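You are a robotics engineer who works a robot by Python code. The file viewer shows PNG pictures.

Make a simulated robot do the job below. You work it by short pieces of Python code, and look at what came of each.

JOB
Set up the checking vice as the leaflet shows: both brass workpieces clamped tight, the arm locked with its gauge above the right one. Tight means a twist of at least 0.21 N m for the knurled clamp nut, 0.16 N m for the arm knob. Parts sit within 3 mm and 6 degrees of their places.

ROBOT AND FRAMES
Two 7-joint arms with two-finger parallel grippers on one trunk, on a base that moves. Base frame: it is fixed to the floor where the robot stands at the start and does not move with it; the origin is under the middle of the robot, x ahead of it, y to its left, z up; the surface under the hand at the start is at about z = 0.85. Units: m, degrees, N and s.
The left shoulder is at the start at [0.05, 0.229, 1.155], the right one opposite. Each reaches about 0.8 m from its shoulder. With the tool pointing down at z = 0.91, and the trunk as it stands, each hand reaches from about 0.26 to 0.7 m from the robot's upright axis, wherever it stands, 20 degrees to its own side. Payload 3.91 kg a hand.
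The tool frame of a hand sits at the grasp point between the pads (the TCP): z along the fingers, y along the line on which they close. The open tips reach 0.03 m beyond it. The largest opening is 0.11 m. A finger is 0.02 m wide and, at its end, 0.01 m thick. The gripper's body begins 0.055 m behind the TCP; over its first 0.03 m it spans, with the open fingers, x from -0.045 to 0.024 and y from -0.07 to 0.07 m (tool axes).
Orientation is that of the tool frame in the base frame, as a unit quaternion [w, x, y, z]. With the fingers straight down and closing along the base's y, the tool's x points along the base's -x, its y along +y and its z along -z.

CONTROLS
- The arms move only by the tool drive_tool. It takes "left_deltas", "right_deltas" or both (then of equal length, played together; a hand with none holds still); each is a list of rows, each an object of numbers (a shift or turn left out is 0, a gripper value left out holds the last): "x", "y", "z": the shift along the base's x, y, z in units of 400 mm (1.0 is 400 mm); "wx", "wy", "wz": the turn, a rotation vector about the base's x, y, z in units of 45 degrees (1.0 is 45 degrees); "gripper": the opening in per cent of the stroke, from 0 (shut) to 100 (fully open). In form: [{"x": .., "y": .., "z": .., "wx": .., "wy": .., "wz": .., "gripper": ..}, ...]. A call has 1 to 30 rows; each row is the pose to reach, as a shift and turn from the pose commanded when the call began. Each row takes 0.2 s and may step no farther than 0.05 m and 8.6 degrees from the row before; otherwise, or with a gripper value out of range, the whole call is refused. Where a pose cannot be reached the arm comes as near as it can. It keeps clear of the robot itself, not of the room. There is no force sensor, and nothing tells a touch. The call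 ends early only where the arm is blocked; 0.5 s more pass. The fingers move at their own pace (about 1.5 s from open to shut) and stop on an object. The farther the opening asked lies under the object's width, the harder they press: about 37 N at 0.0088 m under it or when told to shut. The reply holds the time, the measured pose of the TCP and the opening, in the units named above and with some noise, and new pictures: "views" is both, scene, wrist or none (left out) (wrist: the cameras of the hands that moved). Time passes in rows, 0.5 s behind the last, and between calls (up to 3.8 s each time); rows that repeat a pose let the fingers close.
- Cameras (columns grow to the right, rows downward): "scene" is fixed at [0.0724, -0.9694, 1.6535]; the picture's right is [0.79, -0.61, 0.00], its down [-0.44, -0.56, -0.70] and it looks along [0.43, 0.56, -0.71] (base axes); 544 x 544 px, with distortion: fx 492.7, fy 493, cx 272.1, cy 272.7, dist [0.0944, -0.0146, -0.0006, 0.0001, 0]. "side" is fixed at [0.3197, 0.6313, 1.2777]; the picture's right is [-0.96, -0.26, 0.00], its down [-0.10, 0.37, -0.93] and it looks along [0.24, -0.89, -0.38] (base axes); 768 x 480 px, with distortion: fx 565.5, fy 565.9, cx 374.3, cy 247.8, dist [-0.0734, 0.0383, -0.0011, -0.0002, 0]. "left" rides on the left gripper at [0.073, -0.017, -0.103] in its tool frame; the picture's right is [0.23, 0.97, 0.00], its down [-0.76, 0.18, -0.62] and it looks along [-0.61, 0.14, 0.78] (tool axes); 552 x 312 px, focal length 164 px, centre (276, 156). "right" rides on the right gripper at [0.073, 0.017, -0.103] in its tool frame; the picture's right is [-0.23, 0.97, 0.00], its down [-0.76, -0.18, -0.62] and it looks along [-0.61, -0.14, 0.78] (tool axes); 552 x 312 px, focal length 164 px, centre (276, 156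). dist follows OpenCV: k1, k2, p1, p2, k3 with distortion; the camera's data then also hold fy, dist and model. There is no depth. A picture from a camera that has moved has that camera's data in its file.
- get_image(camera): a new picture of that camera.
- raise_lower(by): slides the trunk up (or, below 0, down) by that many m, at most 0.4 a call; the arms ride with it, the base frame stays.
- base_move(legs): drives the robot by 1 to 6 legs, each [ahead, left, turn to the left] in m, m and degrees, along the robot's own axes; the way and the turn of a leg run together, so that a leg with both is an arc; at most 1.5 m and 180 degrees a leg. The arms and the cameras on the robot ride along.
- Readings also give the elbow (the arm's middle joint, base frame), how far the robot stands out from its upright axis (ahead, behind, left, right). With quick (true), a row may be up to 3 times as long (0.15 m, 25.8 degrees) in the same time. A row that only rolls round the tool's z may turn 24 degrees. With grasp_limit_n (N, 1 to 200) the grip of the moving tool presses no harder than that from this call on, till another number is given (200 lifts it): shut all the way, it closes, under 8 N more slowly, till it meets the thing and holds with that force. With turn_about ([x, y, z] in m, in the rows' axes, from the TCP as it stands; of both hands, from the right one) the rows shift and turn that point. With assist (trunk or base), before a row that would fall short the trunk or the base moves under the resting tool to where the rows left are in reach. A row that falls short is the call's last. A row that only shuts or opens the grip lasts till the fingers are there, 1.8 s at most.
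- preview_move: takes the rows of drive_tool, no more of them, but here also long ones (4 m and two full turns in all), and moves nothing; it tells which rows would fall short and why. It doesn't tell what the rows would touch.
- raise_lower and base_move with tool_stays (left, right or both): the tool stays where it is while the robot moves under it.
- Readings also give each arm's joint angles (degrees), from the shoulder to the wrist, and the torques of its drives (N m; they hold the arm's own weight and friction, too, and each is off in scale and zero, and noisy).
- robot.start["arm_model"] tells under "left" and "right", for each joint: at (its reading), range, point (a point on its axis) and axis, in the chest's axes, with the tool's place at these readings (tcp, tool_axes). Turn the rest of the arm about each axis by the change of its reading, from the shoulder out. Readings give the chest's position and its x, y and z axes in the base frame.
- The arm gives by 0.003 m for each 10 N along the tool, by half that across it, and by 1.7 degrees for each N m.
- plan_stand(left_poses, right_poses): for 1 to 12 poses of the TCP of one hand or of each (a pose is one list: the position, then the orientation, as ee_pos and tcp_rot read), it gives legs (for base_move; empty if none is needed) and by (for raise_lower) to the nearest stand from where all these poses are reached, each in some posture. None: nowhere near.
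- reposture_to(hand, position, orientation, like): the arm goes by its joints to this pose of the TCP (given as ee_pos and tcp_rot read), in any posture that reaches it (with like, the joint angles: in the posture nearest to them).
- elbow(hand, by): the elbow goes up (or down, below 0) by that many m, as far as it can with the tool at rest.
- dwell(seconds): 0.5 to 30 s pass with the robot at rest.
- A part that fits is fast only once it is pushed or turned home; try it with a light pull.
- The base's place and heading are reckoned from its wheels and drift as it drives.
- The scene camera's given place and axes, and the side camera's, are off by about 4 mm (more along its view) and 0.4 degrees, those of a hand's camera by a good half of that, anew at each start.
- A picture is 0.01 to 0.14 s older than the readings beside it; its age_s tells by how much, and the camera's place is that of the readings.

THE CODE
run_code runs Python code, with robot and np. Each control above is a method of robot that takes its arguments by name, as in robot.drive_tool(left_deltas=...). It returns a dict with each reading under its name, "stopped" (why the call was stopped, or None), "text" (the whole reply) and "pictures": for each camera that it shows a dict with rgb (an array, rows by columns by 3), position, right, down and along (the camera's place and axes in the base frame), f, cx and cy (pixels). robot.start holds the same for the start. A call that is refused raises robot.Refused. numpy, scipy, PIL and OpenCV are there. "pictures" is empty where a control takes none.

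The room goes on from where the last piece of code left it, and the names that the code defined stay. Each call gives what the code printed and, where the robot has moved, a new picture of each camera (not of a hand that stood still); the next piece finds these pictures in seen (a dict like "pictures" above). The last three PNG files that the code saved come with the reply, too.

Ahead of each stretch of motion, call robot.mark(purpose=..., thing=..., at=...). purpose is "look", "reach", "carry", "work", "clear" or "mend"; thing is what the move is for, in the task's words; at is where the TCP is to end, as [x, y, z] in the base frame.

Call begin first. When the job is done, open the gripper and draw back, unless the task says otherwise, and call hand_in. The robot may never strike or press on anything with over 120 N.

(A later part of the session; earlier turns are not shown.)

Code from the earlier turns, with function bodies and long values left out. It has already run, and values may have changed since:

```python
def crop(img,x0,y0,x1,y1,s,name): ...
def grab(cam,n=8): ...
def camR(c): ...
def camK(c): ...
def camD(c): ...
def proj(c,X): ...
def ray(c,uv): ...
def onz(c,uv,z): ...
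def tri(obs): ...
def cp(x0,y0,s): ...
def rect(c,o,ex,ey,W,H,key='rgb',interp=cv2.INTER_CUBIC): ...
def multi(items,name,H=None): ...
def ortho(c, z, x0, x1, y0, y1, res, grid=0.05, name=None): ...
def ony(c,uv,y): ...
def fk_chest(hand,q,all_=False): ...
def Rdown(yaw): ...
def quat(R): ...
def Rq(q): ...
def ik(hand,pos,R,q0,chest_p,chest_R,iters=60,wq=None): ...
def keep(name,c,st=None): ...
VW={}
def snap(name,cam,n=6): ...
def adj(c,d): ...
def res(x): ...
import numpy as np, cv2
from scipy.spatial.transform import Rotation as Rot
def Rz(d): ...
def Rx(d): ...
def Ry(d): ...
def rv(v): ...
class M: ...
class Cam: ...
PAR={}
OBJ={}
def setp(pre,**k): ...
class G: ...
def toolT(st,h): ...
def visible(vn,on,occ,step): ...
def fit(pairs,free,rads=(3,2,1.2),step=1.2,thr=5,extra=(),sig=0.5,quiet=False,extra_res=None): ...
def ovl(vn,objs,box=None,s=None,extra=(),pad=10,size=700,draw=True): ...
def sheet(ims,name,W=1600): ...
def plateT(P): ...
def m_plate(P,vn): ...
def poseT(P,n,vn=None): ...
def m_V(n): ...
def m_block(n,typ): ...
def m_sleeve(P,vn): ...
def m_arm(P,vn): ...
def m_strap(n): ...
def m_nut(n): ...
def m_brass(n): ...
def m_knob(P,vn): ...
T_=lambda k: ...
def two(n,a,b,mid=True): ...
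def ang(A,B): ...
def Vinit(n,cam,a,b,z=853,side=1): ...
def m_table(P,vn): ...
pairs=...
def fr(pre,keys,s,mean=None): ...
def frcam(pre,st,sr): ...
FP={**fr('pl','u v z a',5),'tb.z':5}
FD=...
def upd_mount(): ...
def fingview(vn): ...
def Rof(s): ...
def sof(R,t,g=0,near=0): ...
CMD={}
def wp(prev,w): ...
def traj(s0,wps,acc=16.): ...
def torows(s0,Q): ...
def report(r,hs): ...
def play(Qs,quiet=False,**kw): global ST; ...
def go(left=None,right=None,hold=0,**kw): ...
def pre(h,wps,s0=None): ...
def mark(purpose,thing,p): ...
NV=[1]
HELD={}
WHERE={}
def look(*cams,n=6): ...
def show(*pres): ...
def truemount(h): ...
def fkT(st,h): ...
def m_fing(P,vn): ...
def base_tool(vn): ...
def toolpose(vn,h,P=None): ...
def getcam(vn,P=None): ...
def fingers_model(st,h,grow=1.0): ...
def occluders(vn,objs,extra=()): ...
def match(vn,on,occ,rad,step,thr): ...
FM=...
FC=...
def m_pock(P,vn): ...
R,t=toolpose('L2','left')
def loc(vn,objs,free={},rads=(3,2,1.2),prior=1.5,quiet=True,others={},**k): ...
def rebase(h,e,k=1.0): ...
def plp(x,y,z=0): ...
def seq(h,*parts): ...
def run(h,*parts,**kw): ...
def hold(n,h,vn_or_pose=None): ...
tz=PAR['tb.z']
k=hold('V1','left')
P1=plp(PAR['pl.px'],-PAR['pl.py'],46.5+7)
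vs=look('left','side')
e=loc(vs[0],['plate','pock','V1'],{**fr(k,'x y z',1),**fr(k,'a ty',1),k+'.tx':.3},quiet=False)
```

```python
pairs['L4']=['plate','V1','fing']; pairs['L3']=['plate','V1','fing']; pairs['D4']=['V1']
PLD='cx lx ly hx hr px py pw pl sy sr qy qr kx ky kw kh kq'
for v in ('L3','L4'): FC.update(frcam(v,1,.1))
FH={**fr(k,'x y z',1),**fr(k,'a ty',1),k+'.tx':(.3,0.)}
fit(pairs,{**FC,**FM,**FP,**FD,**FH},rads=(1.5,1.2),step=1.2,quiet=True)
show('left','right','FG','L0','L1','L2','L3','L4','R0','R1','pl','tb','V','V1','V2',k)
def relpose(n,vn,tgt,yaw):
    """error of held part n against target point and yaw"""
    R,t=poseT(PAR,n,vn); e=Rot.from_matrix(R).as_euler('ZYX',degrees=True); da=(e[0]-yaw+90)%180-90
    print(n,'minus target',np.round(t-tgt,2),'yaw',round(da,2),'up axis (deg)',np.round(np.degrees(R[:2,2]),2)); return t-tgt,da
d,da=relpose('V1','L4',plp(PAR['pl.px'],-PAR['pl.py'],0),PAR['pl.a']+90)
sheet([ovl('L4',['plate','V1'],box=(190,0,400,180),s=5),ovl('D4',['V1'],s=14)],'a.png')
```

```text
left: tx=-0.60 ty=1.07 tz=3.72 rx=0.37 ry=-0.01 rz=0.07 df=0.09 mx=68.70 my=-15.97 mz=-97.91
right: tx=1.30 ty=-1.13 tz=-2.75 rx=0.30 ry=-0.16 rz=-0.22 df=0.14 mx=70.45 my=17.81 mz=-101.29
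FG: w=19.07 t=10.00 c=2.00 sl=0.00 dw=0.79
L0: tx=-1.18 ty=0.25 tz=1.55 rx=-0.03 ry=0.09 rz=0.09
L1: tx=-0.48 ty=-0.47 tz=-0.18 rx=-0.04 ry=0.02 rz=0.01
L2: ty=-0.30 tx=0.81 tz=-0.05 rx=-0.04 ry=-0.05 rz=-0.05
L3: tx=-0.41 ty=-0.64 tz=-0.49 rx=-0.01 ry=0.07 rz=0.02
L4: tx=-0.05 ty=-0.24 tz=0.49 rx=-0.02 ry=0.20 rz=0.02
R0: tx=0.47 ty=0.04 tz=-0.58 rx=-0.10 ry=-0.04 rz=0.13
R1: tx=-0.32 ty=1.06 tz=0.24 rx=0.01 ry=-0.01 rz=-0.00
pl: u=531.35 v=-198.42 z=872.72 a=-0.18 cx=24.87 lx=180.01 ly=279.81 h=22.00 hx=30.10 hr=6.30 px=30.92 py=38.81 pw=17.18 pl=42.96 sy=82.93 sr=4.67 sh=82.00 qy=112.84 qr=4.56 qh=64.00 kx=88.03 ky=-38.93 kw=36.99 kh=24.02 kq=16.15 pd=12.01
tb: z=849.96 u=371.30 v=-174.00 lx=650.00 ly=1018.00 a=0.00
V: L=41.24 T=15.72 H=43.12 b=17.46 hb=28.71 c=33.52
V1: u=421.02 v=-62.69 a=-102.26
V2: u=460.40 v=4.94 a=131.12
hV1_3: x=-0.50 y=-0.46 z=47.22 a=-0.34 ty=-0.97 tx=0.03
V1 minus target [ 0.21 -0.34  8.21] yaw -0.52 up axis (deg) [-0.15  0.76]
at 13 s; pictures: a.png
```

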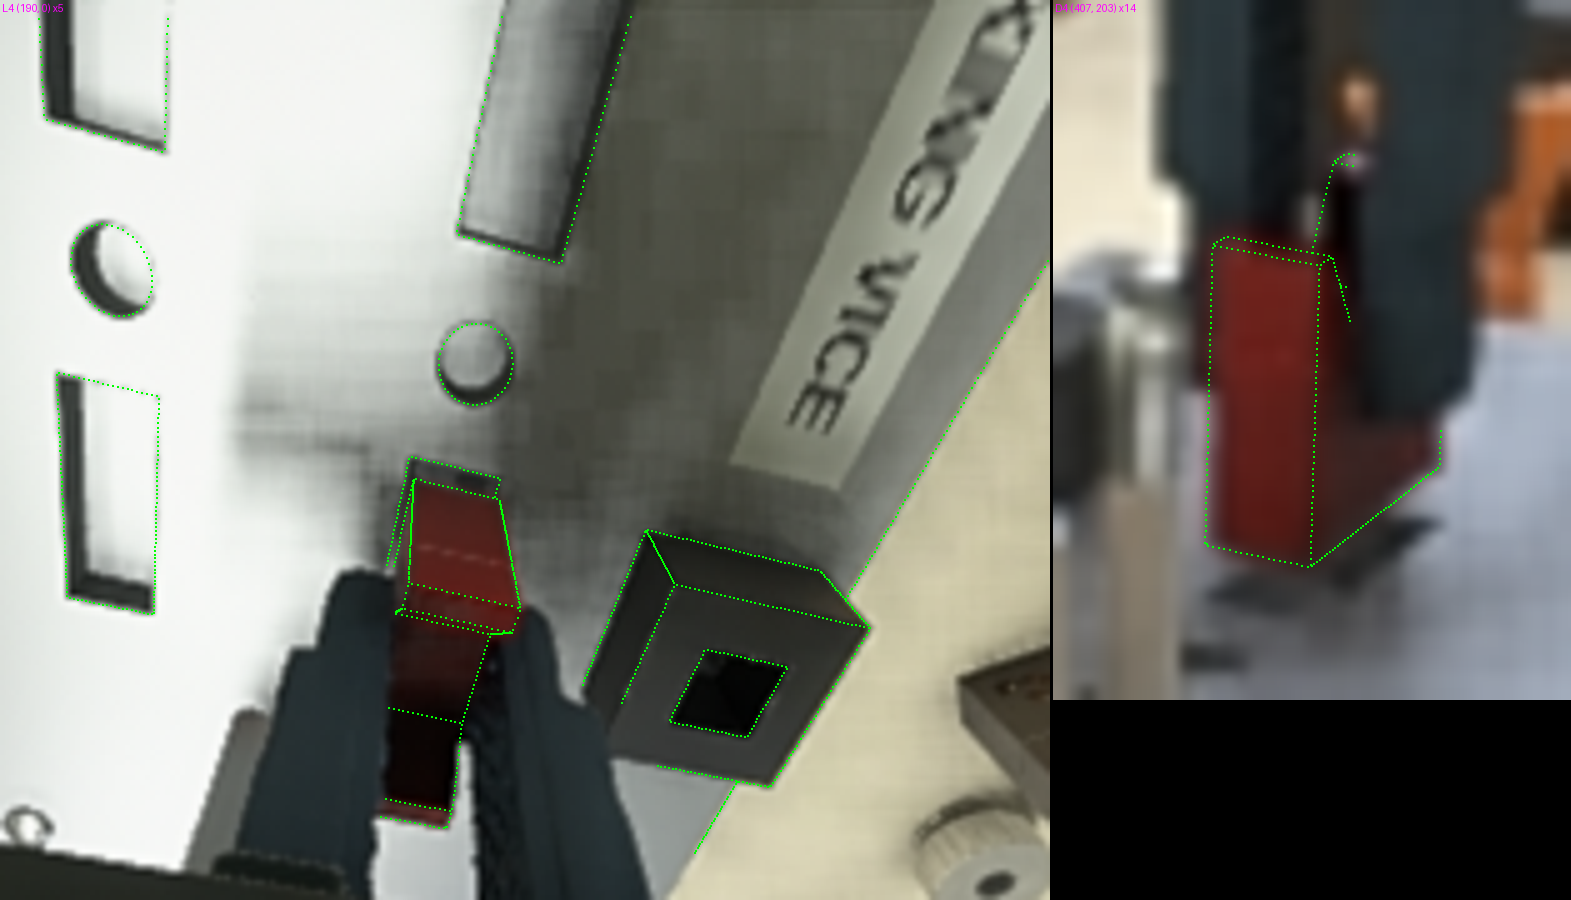

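```python
def resync(vn):
    h=VW[vn]['cam']; R,t=toolpose(vn,h); e=sof(R,t,0,VW[vn]['cmd'][h][3])[:6]-VW[vn]['cmd'][h][:6]; CMD[h][:3]+=e[:3]; return e
resync('L4')
mark('work','red V-block 1 into its pocket',CMD['left'][:3]-[0,0,20.2])
run('left',[dict(du=-d[0],dv=-d[1],da=0.3,dz=-4,s=10,vc=7),dict(dz=-(d[2]+12+1.5-4),s=7)])
vs=look('left','side')
PAR[vs[0]+'.tz']=1
e=loc(vs[0],['plate','V1'],{**fr(k,'x y z',1),**fr(k,'a ty',1)},quiet=False)
d,da=relpose('V1',vs[0],plp(PAR['pl.px'],-PAR['pl.py'],-12),PAR['pl.a']+90)
sheet([ovl(vs[0],['plate','V1'],box=(190,0,400,180),s=5),ovl(vs[1],['V1'],s=14)],'a.png')
```

```text
left cmd [ 562.5 -237.   906.4  -89.9    0.     0.     0. ] err [-0.5 -0.7  1.  -0.4  0.3  0.2] grip 15.4 q [76.0, 6.9, -98.6, 90.2, 75.7, -80.4, -4.4] tq [11.77, -0.52, 4.09, -0.25, 0.13, 0.34, 0.01]
t 14.6 chest [ 168. -191. 1232.] stopped None {"left joints allow a turn about the tool's z of": [170.0, -200.0]}
L5 cam-based tool - cmd [-0.09 -0.27  0.71 -0.34  0.32  0.34]
L5/plate n641 e0.20 L5/V1 n126 e0.32
L5: tx=0.32(0.06) ty=-0.04(0.05) tz=0.36(0.06) rx=-0.09(0.06) ry=0.16(0.05) rz=-0.05(0.03) 
hV1_3: x=-0.49(0.67) y=-0.44(0.17) z=47.18(0.62) a=-0.27(0.40) ty=-0.89(0.64) 
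L5 tool - cmd [ 0.23 -0.31  1.07 -0.4   0.23  0.18]
V1 minus target [ 0.25 -0.29 -0.4 ] yaw -0.39 up axis (deg) [-0.15  0.66]
at 15 s; pictures: scene, left, side, a.png
```

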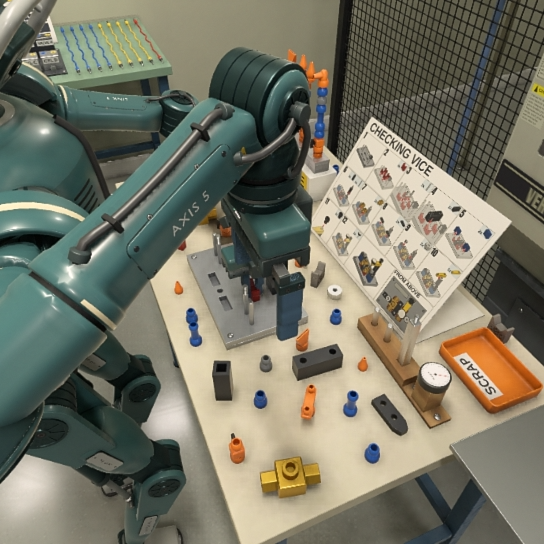

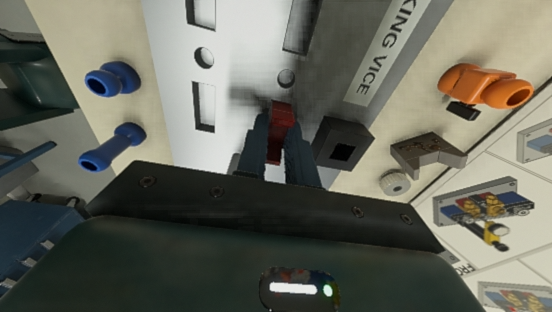

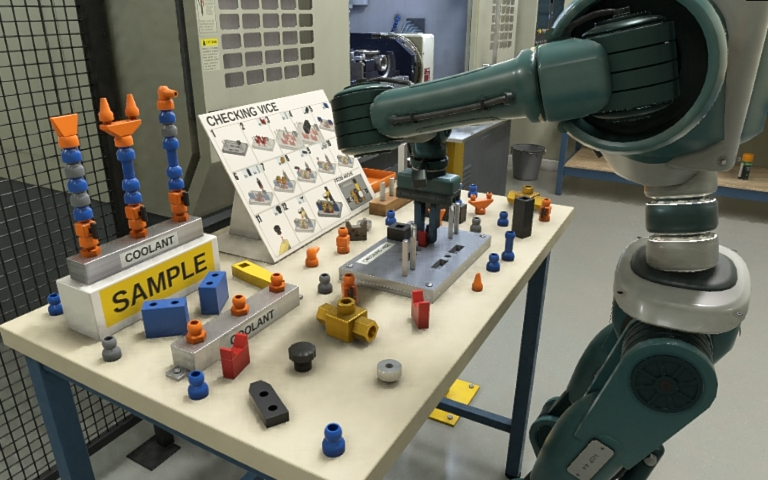

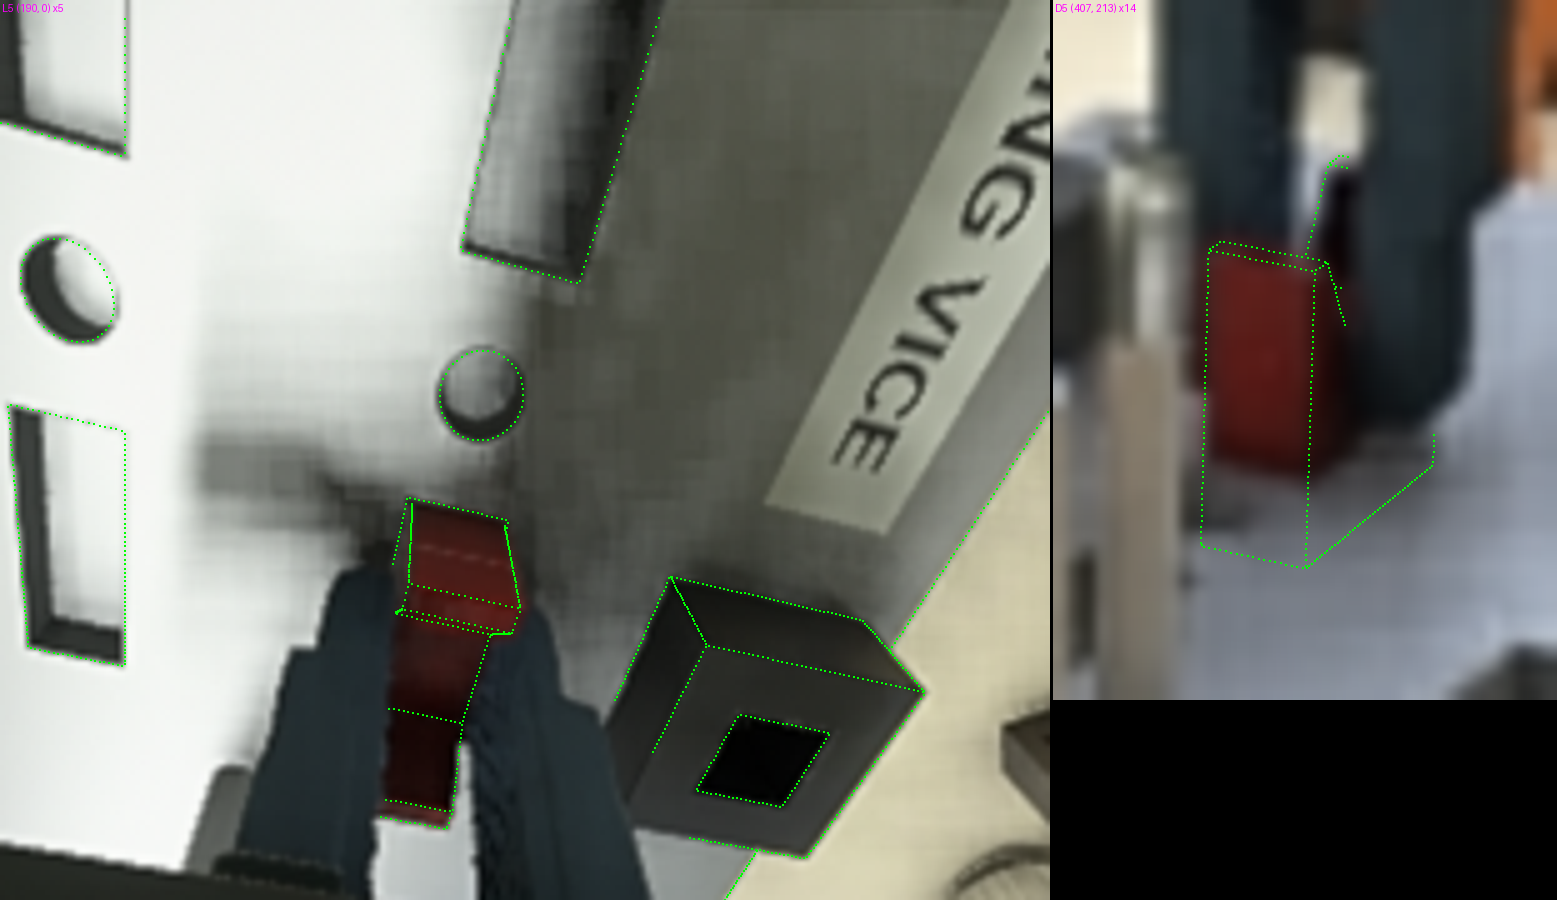

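```python
z0=toolpose('L5','left')[1][2]
run('left',[dict(dz=-5,s=4)])
vs=look('left'); e=loc(vs[0],['plate','V1'],{**fr(k,'x y z',1),**fr(k,'a ty',1)},prior=2)
d,da=relpose('V1',vs[0],plp(PAR['pl.px'],-PAR['pl.py'],-12),PAR['pl.a']+90)
run('left',[dict(z=z0+2,s=5)])
vs=look('left'); e=loc(vs[0],['plate','V1'],{**fr(k,'x y z',1),**fr(k,'a ty',1)},prior=2)
d,da=relpose('V1',vs[0],plp(PAR['pl.px'],-PAR['pl.py'],-12),PAR['pl.a']+90)
```

```text
left cmd [ 562.5 -237.   901.4  -89.9    0.     0.     0. ] err [-0.6 -0.7  5.9 -0.4  0.4  0.4] grip 15.4 q [76.0, 6.8, -98.6, 90.1, 75.6, -80.4, -4.5] tq [8.45, -0.34, 1.46, -1.88, -0.19, 0.58, -0.09]
t 15.3 chest [ 168. -192. 1232.] stopped None {"left joints allow a turn about the tool's z of": [170.0, -200.0]}
L6 cam-based tool - cmd [-0.18 -0.32  5.65 -0.37  0.35  0.41]
L6 tool - cmd [ 0.12 -0.35  6.   -0.43  0.3   0.35]
V1 minus target [ 0.28 -0.24 -0.46] yaw -0.4 up axis (deg) [-0.31  0.53]
left cmd [ 562.5 -237.   909.5  -89.9    0.     0.     0. ] err [-0.4 -0.7 -2.1 -0.2  0.4  0. ] grip 15.4 q [76.0, 6.9, -98.4, 90.2, 75.8, -80.6, -4.5] tq [14.75, -0.43, 6.59, 0.06, -0.11, 0.23, 0.0]
t 16.0 chest [ 170. -193. 1231.] stopped None {"left joints allow a turn about the tool's z of": [170.0, -200.0]}
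L7 cam-based tool - cmd [ 0.32 -0.31 -2.58 -0.47  0.41  0.23]
L7 tool - cmd [ 0.28 -0.38 -2.   -0.45  0.31  0.12]
V1 minus target [ 0.23 -0.21 -0.34] yaw -0.4 up axis (deg) [-0.09  0.51]
at 16 s; pictures: scene, side
```

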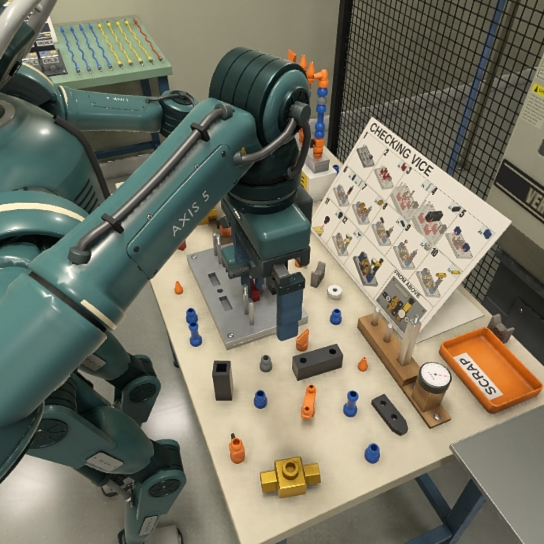

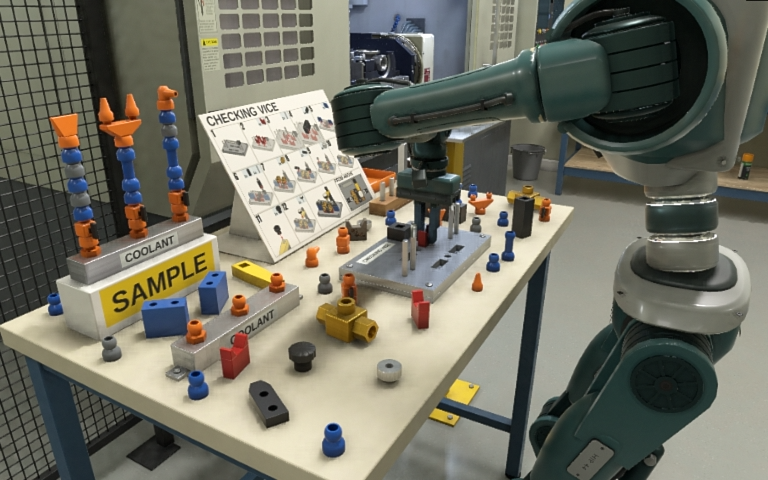

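```python
def placed(n,vn,name=None):
    R,t=poseT(PAR,n,vn); e=Rot.from_matrix(R).as_euler('ZYX',degrees=True); w=name or n+'p'
    setp(w,u=t[0],v=t[1],z=t[2]-PAR['tb.z'],a=e[0]); WHERE[n]=w; HELD.pop(n,None); show(w)
placed('V1',vs[0]); resync(vs[0]); CMD['left'][2]+=2.0   # still pulling by 2 mm
print(CMD['left'])
tz=PAR['tb.z']
mark('clear','red V-block 1',CMD['left'][:3]+[0,0,60])
run('left',[dict(dz=-2,s=6)],dict(g=34),quiet=True)
mark('reach','red V-block 2',[PAR['V2.u'],PAR['V2.v'],tz+46.5])
run('left',[dict(z=1010,r=45),dict(u=PAR['V2.u'],v=PAR['V2.v'],z=1005,a=PAR['V2.a']-180,r=50),dict(z=tz+46.5,s=30)],dict(g=0))
k=hold('V2','left'); show(k)
P1=plp(PAR['pl.px'],PAR['pl.py'],46.5+7)
mark('carry','red V-block 2',P1-[0,0,19])
run('left',[dict(z=1025,r=45),dict(u=P1[0],v=P1[1],z=1025,a=-89.9,r=40),dict(z=P1[2],s=35)])
vs=look('left','side')
def FHf(k): return {**fr(k,'x y z',1),**fr(k,'a ty',1),k+'.tx':(.3,0.)}
e=loc(vs[0],['plate','V1','V2'],FHf(k),quiet=False,others={vs[1]:['V2']})
d,da=relpose('V2',vs[0],plp(PAR['pl.px'],PAR['pl.py'],0),PAR['pl.a']+90)
sheet([ovl(vs[0],['plate','V1','V2'],box=(190,0,400,180),s=5),ovl(vs[1],['V2'],s=14)],'a.png')
```

```text
V1p: u=562.39 v=-237.54 z=10.42 a=-90.58
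[ 562.7395 -237.3954  909.5084  -89.9       0.        0.        0.    ]
left cmd [460.4   4.9 896.5 -48.9   0.    0.    0. ] err [ 0.1  0.  -2.1 -0.2  0.1  0.1] grip 15.5 q [69.2, 57.6, -101.2, 132.5, 61.7, -77.3, 30.3] tq [8.76, 2.04, 4.09, 1.31, 0.37, 0.05, 0.01]
t 20.4 chest [ 169. -192. 1229.] stopped None {"left joints allow a turn about the tool's z of": [210.0, -150.0]}
hV2_7: x=0.00 y=0.00 z=46.50 a=180.00 ty=0.00 tx=0.00
left cmd [ 562.4 -159.7  926.2  -89.9    0.     0.     0. ] err [-0.3  2.7 -2.  -0.1 -0.   0.3] grip 15.5 q [76.7, 22.1, -96.5, 103.4, 75.0, -81.9, -6.9] tq [13.33, -0.28, 5.6, 0.55, 0.26, 0.06, 0.04]
t 23.4 chest [ 170. -193. 1232.] stopped None {"left joints allow a turn about the tool's z of": [160.0, -190.0]}
L8 cam-based tool - cmd [ 0.05  2.83 -1.7  -0.2   0.04  0.32]
L8/plate n633 e0.18 L8/V1 n9 e0.57 L8/V2 n163 e0.34 D8/V2 n88 e0.41
L8: tx=0.03(0.05) ty=-0.67(0.06) tz=0.52(0.06) rx=0.04(0.05) ry=-0.00(0.03) rz=0.03(0.03) 
hV2_7: x=0.32(0.35) y=-0.13(0.15) z=44.96(0.35) a=179.78(0.32) ty=-0.04(0.45) tx=-0.10(0.24) 
L8 tool - cmd [ 0.07  2.15 -1.18 -0.18  0.07  0.33]
V2 minus target [0.2  2.54 7.36] yaw -0.11 up axis (deg) [-0.43 -0.03]
at 23 s; pictures: scene, left, side, a.png
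```

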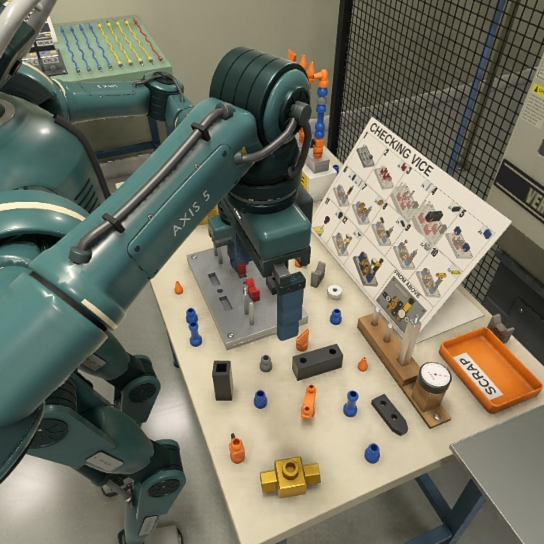

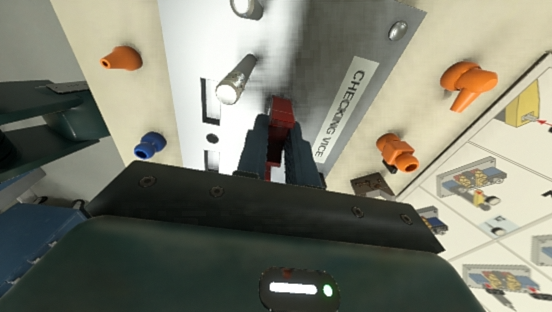

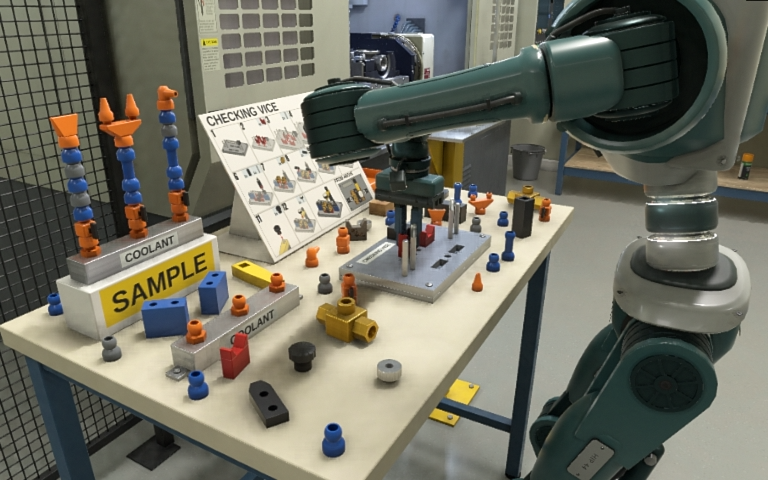

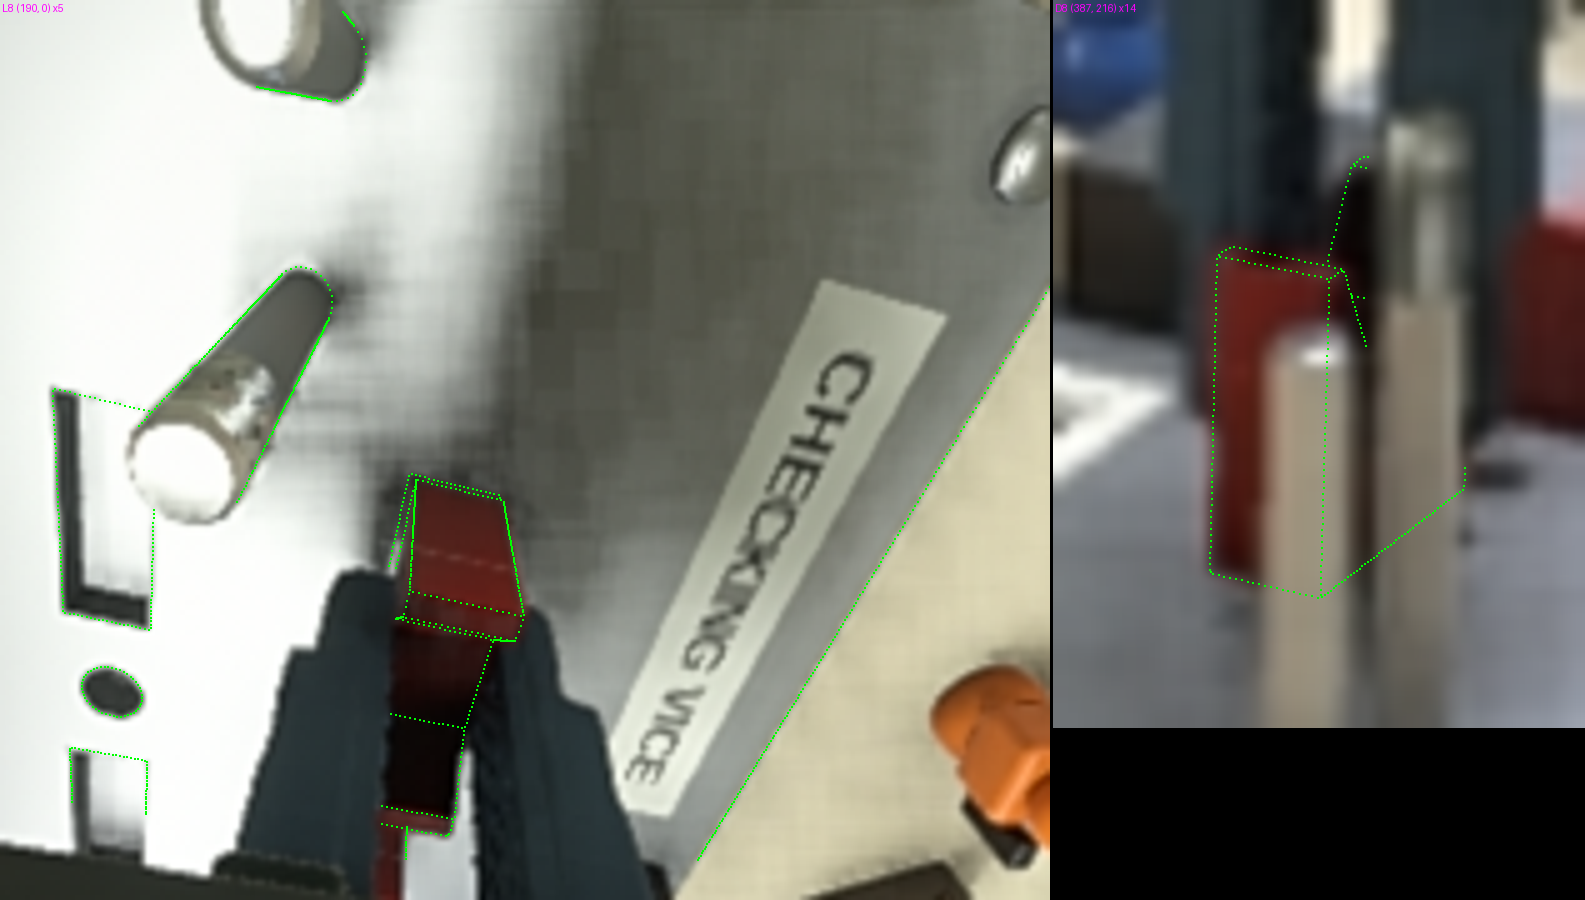

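```python
run('left',[dict(du=-d[0],dv=-d[1],dz=-(d[2]-2.5),s=8)])
vs=look('left')
e=loc(vs[0],['plate','V2'],{})
d,da=relpose('V2',vs[0],plp(PAR['pl.px'],PAR['pl.py'],0),PAR['pl.a']+90)
```

```text
left cmd [ 562.2 -162.2  921.4  -89.9    0.     0.     0. ] err [ 0.4  1.3 -1.3 -0.1  0.   0.3] grip 15.5 q [77.5, 21.2, -97.8, 102.7, 75.5, -80.8, -6.5] tq [13.91, 0.09, 5.88, 0.55, 0.43, -0.01, 0.01]
t 24.1 chest [ 169. -192. 1229.] stopped None {"left joints allow a turn about the tool's z of": [160.0, -200.0]}
L9 cam-based tool - cmd [ 0.83  1.17 -1.17 -0.31  0.12  0.46]
L9 tool - cmd [ 0.84  1.18 -1.42 -0.2   0.13  0.41]
V2 minus target [ 0.83 -0.93  2.26] yaw -0.14 up axis (deg) [-0.51 -0.09]
at 24 s; pictures: scene, left, side
```

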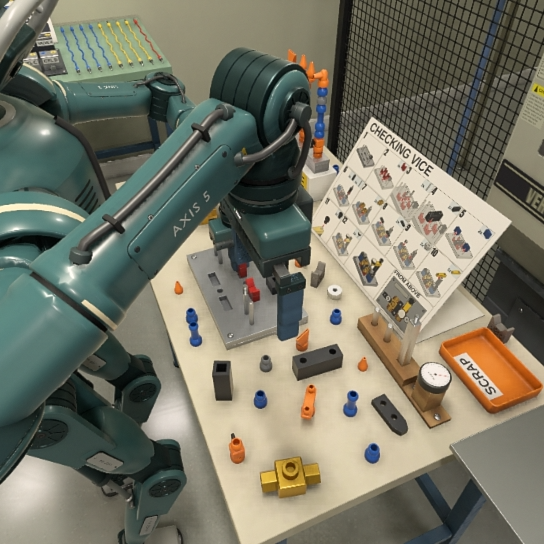

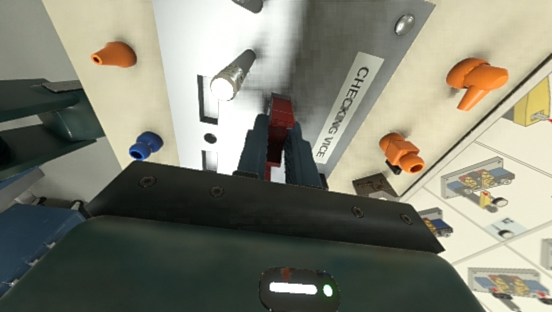

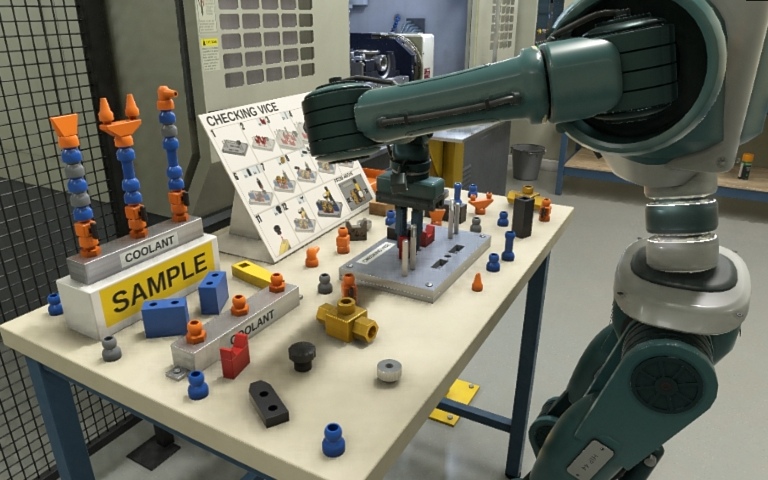

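```python
run('left',[dict(du=-0.7,dv=0.6,dz=-1,s=5,vc=3),dict(dz=-5.3,s=5)])
vs=look('left')
e=loc(vs[0],['plate','V2'],{})
d,da=relpose('V2',vs[0],plp(PAR['pl.px'],PAR['pl.py'],0),PAR['pl.a']+90)
def chk(n,h,tgt,yaw,objs=('plate',),free=None,cams=(),prior=2,**kw):
    global vs
    vs=look(h,*cams); k=HELD[n][1]
    loc(vs[0],list(objs)+[n],{**fr(k,'x y z',.5),**fr(k,'a ty',.5)} if free is None else free,prior=prior,**kw)
    return relpose(n,vs[0],tgt,yaw)
if d[2]<-2.5:
    tg=plp(PAR['pl.px'],PAR['pl.py'],-12.4)
    mark('work','red V-block 2 into its pocket',CMD['left'][:3]+[0,0,-8.4])
    run('left',[dict(dz=-(12.4+d[2])-5.5,s=6)])
    d,da=chk('V2','left',tg,PAR['pl.a']+90)
    run('left',[dict(dz=5.5+3,s=6)])
    d,da=chk('V2','left',tg,PAR['pl.a']+90)
```

```text
left cmd [ 561.5 -161.6  915.1  -89.9    0.     0.     0. ] err [ 0.1  2.1 -2.  -0.2  0.2  0.1] grip 15.5 q [76.8, 21.2, -98.2, 102.5, 74.7, -80.4, -6.5] tq [12.17, -1.8, 5.43, 0.63, 0.5, 0.43, 0.07]
t 24.8 chest [ 169. -192. 1229.] stopped None {"left joints allow a turn about the tool's z of": [160.0, -200.0]}
L10 cam-based tool - cmd [ 0.59  1.77 -1.65 -0.31  0.14  0.33]
L10 tool - cmd [ 0.51  1.42 -0.91 -0.21  0.14  0.35]
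V2 minus target [-0.24 -0.08 -3.53] yaw -0.15 up axis (deg) [-0.45 -0.1 ]
left cmd [ 561.5 -161.6  900.7  -89.9    0.     0.     0. ] err [-0.2  1.3  4.6 -0.2  0.2  0.6] grip 15.5 q [75.8, 21.0, -98.8, 101.7, 73.5, -79.6, -6.7] tq [8.95, -1.29, 2.82, 0.74, 0.73, 0.68, 0.1]
t 25.7 chest [ 169. -191. 1230.] stopped None {"left joints allow a turn about the tool's z of": [160.0, -200.0]}
L11 cam-based tool - cmd [ 0.83  1.02  4.71 -0.27  0.03  0.73]
L11 tool - cmd [ 0.41  1.35  4.03 -0.26  0.14  0.52]
V2 minus target [-0.12 -0.45 -0.77] yaw -0.04 up axis (deg) [-0.63 -0.65]
left cmd [ 561.5 -161.6  909.2  -89.9    0.     0.     0. ] err [-0.1  1.3 -2.1 -0.2  0.3  0.4] grip 15.5 q [76.1, 21.0, -98.5, 101.9, 73.9, -80.0, -6.6] tq [13.43, -1.3, 6.56, 1.31, 0.64, 0.52, 0.05]
t 26.3 chest [ 171. -191. 1230.] stopped None {"left joints allow a turn about the tool's z of": [160.0, -200.0]}
L12 cam-based tool - cmd [ 0.59  1.27 -2.14 -0.25  0.18  0.42]
L12 tool - cmd [ 0.47  1.32 -3.42 -0.24  0.28  0.42]
V2 minus target [-0.22 -0.26  0.32] yaw 0.13 up axis (deg) [-0.53 -0.51]
at 26 s; pictures: scene, left, side
```

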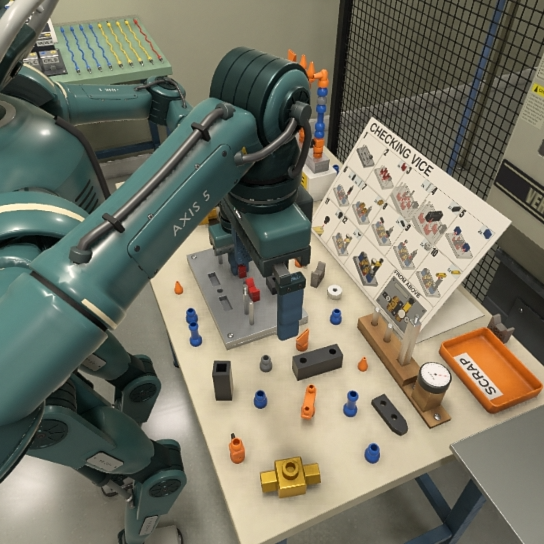

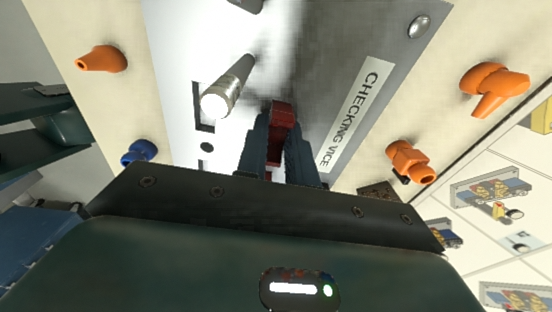

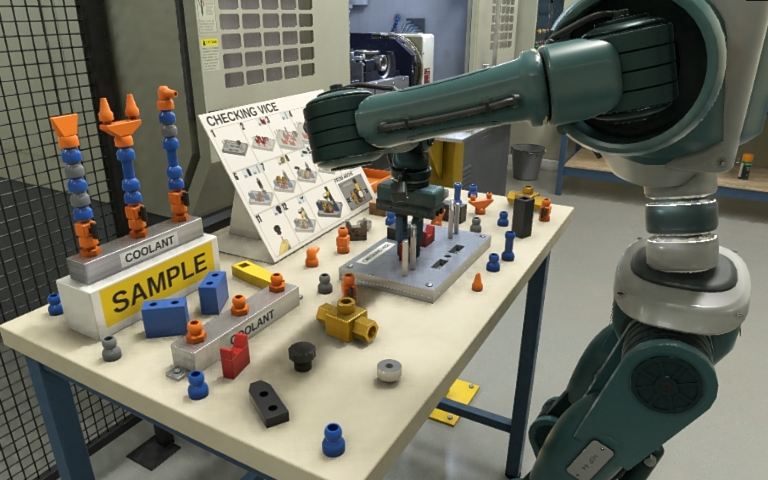

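```python
run('left',[dict(dz=3,s=4)])
d,da=chk('V2','left',tg,PAR['pl.a']+90)
for v in ('L4','L5','L6','L7','L8','L9','L10','L11','L12','L13'):
    c=VW[v]; print(v,'z cmd %.1f'%c['cmd']['left'][2],'fit %.2f'%toolpose(v,'left')[1][2],'cam %.2f ee %.2f fk %.2f'%(c['_tc'][2]-1.8,c['_te'][2],fkT(c['st'],'left')[1][2]),c['st']['left_joint torques'])
```

```text
left cmd [ 561.5 -161.6  912.2  -89.9    0.     0.     0. ] err [-0.1  2.2 -3.4 -0.2  0.3  0.4] grip 15.5 q [76.3, 21.0, -98.4, 102.1, 74.1, -80.2, -6.6] tq [13.72, -1.16, 6.67, 1.33, 0.74, 0.49, 0.03]
t 26.9 chest [ 171. -191. 1230.] stopped None {"left joints allow a turn about the tool's z of": [160.0, -200.0]}
L13 cam-based tool - cmd [ 0.73  1.88 -3.38 -0.34  0.25  0.46]
L13 tool - cmd [ 0.43  1.3  -3.17 -0.27  0.3   0.45]
V2 minus target [-0.25 -0.3   3.62] yaw 0.1 up axis (deg) [-0.55 -0.38]
L4 z cmd 927.1 fit 928.15 cam 927.51 ee 927.80 fk 927.76 [13.45, -0.77, 5.73, 0.31, 0.24, 0.12, 0.03]
L5 z cmd 906.4 fit 907.51 cam 906.90 ee 907.40 fk 907.14 [11.77, -0.52, 4.09, -0.25, 0.13, 0.34, 0.01]
L6 z cmd 901.4 fit 907.44 cam 906.88 ee 907.30 fk 907.52 [8.45, -0.34, 1.46, -1.88, -0.19, 0.58, -0.09]
L7 z cmd 909.5 fit 907.51 cam 906.45 ee 907.40 fk 907.19 [14.75, -0.43, 6.59, 0.06, -0.11, 0.23, 0.0]
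L8 z cmd 926.2 fit 925.04 cam 924.85 ee 924.20 fk 925.00 [13.33, -0.28, 5.6, 0.55, 0.26, 0.06, 0.04]
L9 z cmd 921.4 fit 919.95 cam 920.29 ee 920.10 fk 919.36 [13.91, 0.09, 5.88, 0.55, 0.43, -0.01, 0.01]
L10 z cmd 915.1 fit 914.16 cam 913.72 ee 913.10 fk 912.99 [12.17, -1.8, 5.43, 0.63, 0.5, 0.43, 0.07]
L11 z cmd 900.7 fit 904.72 cam 905.49 ee 905.30 fk 904.53 [8.95, -1.29, 2.82, 0.74, 0.73, 0.68, 0.1]
L12 z cmd 909.2 fit 905.77 cam 907.00 ee 907.10 fk 907.03 [13.43, -1.3, 6.56, 1.31, 0.64, 0.52, 0.05]
L13 z cmd 912.2 fit 909.02 cam 908.82 ee 908.80 fk 909.21 [13.72, -1.16, 6.67, 1.33, 0.74, 0.49, 0.03]
at 27 s; pictures: scene, side
```

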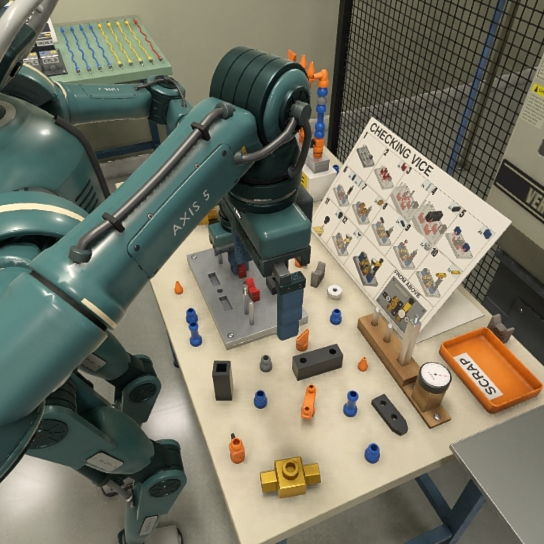

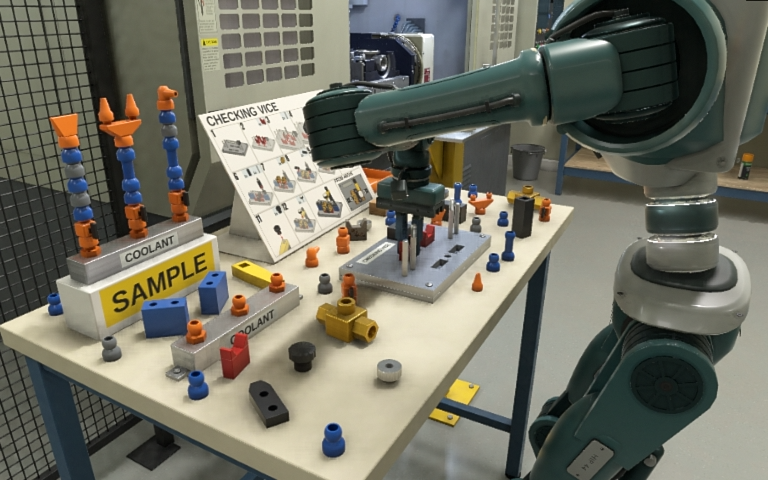

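```python
mark('work','red V-block 2 into its pocket',[561.5,-161.6,905])
run('left',[dict(z=921.5,s=8),dict(z=914,s=5,vc=5),dict(z=894,s=7)])
d,da=chk('V2','left',tg,PAR['pl.a']+90,prior=3)
run('left',[dict(z=911.5,s=8)])
d,da=chk('V2','left',tg,PAR['pl.a']+90,prior=3)
```

```text
left cmd [ 561.5 -161.6  894.   -89.9    0.     0.     0. ] err [ 0.8  2.   8.7 -0.2  0.3  0.4] grip 15.5 q [75.4, 20.9, -98.4, 101.3, 73.4, -79.8, -7.0] tq [3.84, -2.16, -0.43, -1.66, -0.03, 1.71, 0.04]
t 28.3 chest [ 170. -192. 1230.] stopped None {"left joints allow a turn about the tool's z of": [160.0, -200.0]}
L14 cam-based tool - cmd [ 0.62  1.14  9.57 -0.35  0.18  0.55]
L14 tool - cmd [ 0.45  1.35 10.64 -0.22  0.18  0.52]
V2 minus target [-0.05 -0.53 -1.  ] yaw 0.14 up axis (deg) [-0.62 -0.71]
left cmd [ 561.5 -161.6  911.5  -89.9    0.     0.     0. ] err [ 0.6  1.7 -2.6 -0.1  0.2  0.3] grip 15.5 q [75.9, 21.1, -97.9, 102.2, 73.9, -80.6, -6.7] tq [13.6, -1.14, 6.41, 1.21, 0.65, 0.49, 0.05]
t 29.3 chest [ 170. -192. 1231.] stopped None {"left joints allow a turn about the tool's z of": [160.0, -200.0]}
L15 cam-based tool - cmd [ 1.55  2.   -2.5  -0.37  0.28  0.49]
L15 tool - cmd [ 0.45  1.3  -1.97 -0.25  0.31  0.42]
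V2 minus target [-0.17 -0.44  3.86] yaw 0.17 up axis (deg) [-0.52 -0.64]
at 29 s; pictures: scene, side
```

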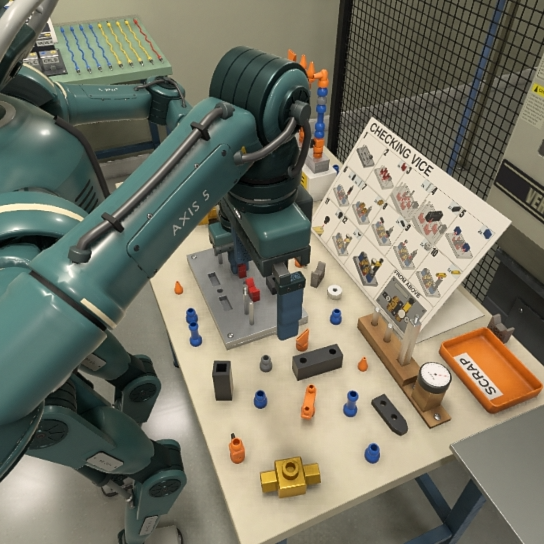

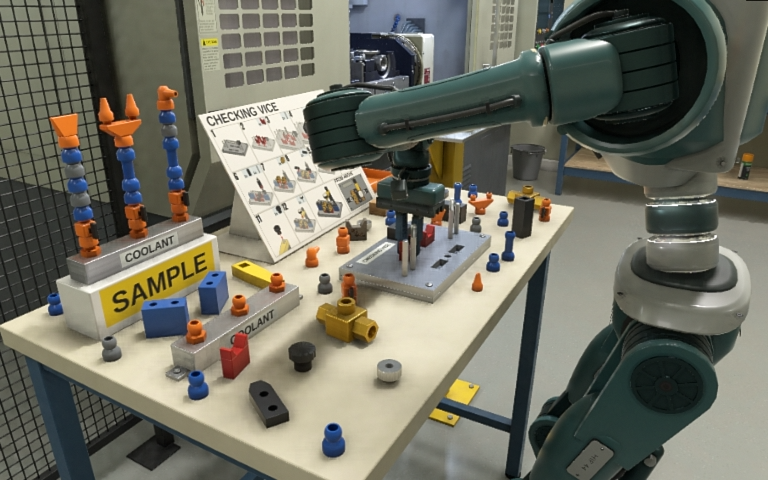

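```python
PAR['pl.pd']=12.5
run('left',[dict(z=904.6,s=6)],quiet=True)
placed('V2','L14')
mark('clear','red V-block 2',[561.5,-161.6,1000])
run('left',dict(g=32),quiet=True)
show('V3'); mark('reach','red V-block 3',[PAR['V3.u'],PAR['V3.v'],tz+46.5])
run('left',[dict(z=1015,r=45),dict(u=590,v=-45,z=1030,a=-85)])
vs=look('left','side',n=10)
e=loc(vs[0],['plate','V1','V2'],{**fr('V1p','u v z a',1),**fr('V2p','u v z a',1)},quiet=False)
sheet([ovl(vs[0],['plate','V1','V2'],box=(150,0,552,220),s=4,draw=False)],'a.png')
```

```text
V2p: u=562.31 v=-160.19 z=9.33 a=90.02
V3: u=614.47 v=236.41 a=-78.45
left cmd [ 590.  -45. 1030.  -85.    0.    0.   32.] err [-3.2  1.5 -0.6 -0.3  0.2 -0.1] grip 32.4 q [88.1, 42.1, -89.1, 111.4, 88.6, -90.3, -15.9] tq [13.05, 0.1, 5.44, -0.76, 0.3, -0.08, 0.01]
t 32.6 chest [ 171. -191. 1226.] stopped None {"left joints allow a turn about the tool's z of": [150.0, -180.0]}
L16 cam-based tool - cmd [-2.58  1.78 -0.81 -0.31  0.09 -0.  ]
L16/plate n678 e0.14
L16: tx=0.97(0.23) ty=-0.65(0.26) tz=0.09(0.46) rx=-0.01(0.09) ry=-0.05(0.08) rz=0.08(0.06) 
V1p: u=562.39(1.00) v=-237.54(1.00) z=10.42(1.00) a=-90.58(1.00) 
V2p: u=562.31(1.00) v=-160.19(1.00) z=9.33(1.00) a=90.02(1.00) 
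L16 tool - cmd [-1.61  1.13 -0.72 -0.22  0.07  0.05]
at 33 s; pictures: scene, left, side, a.png
```

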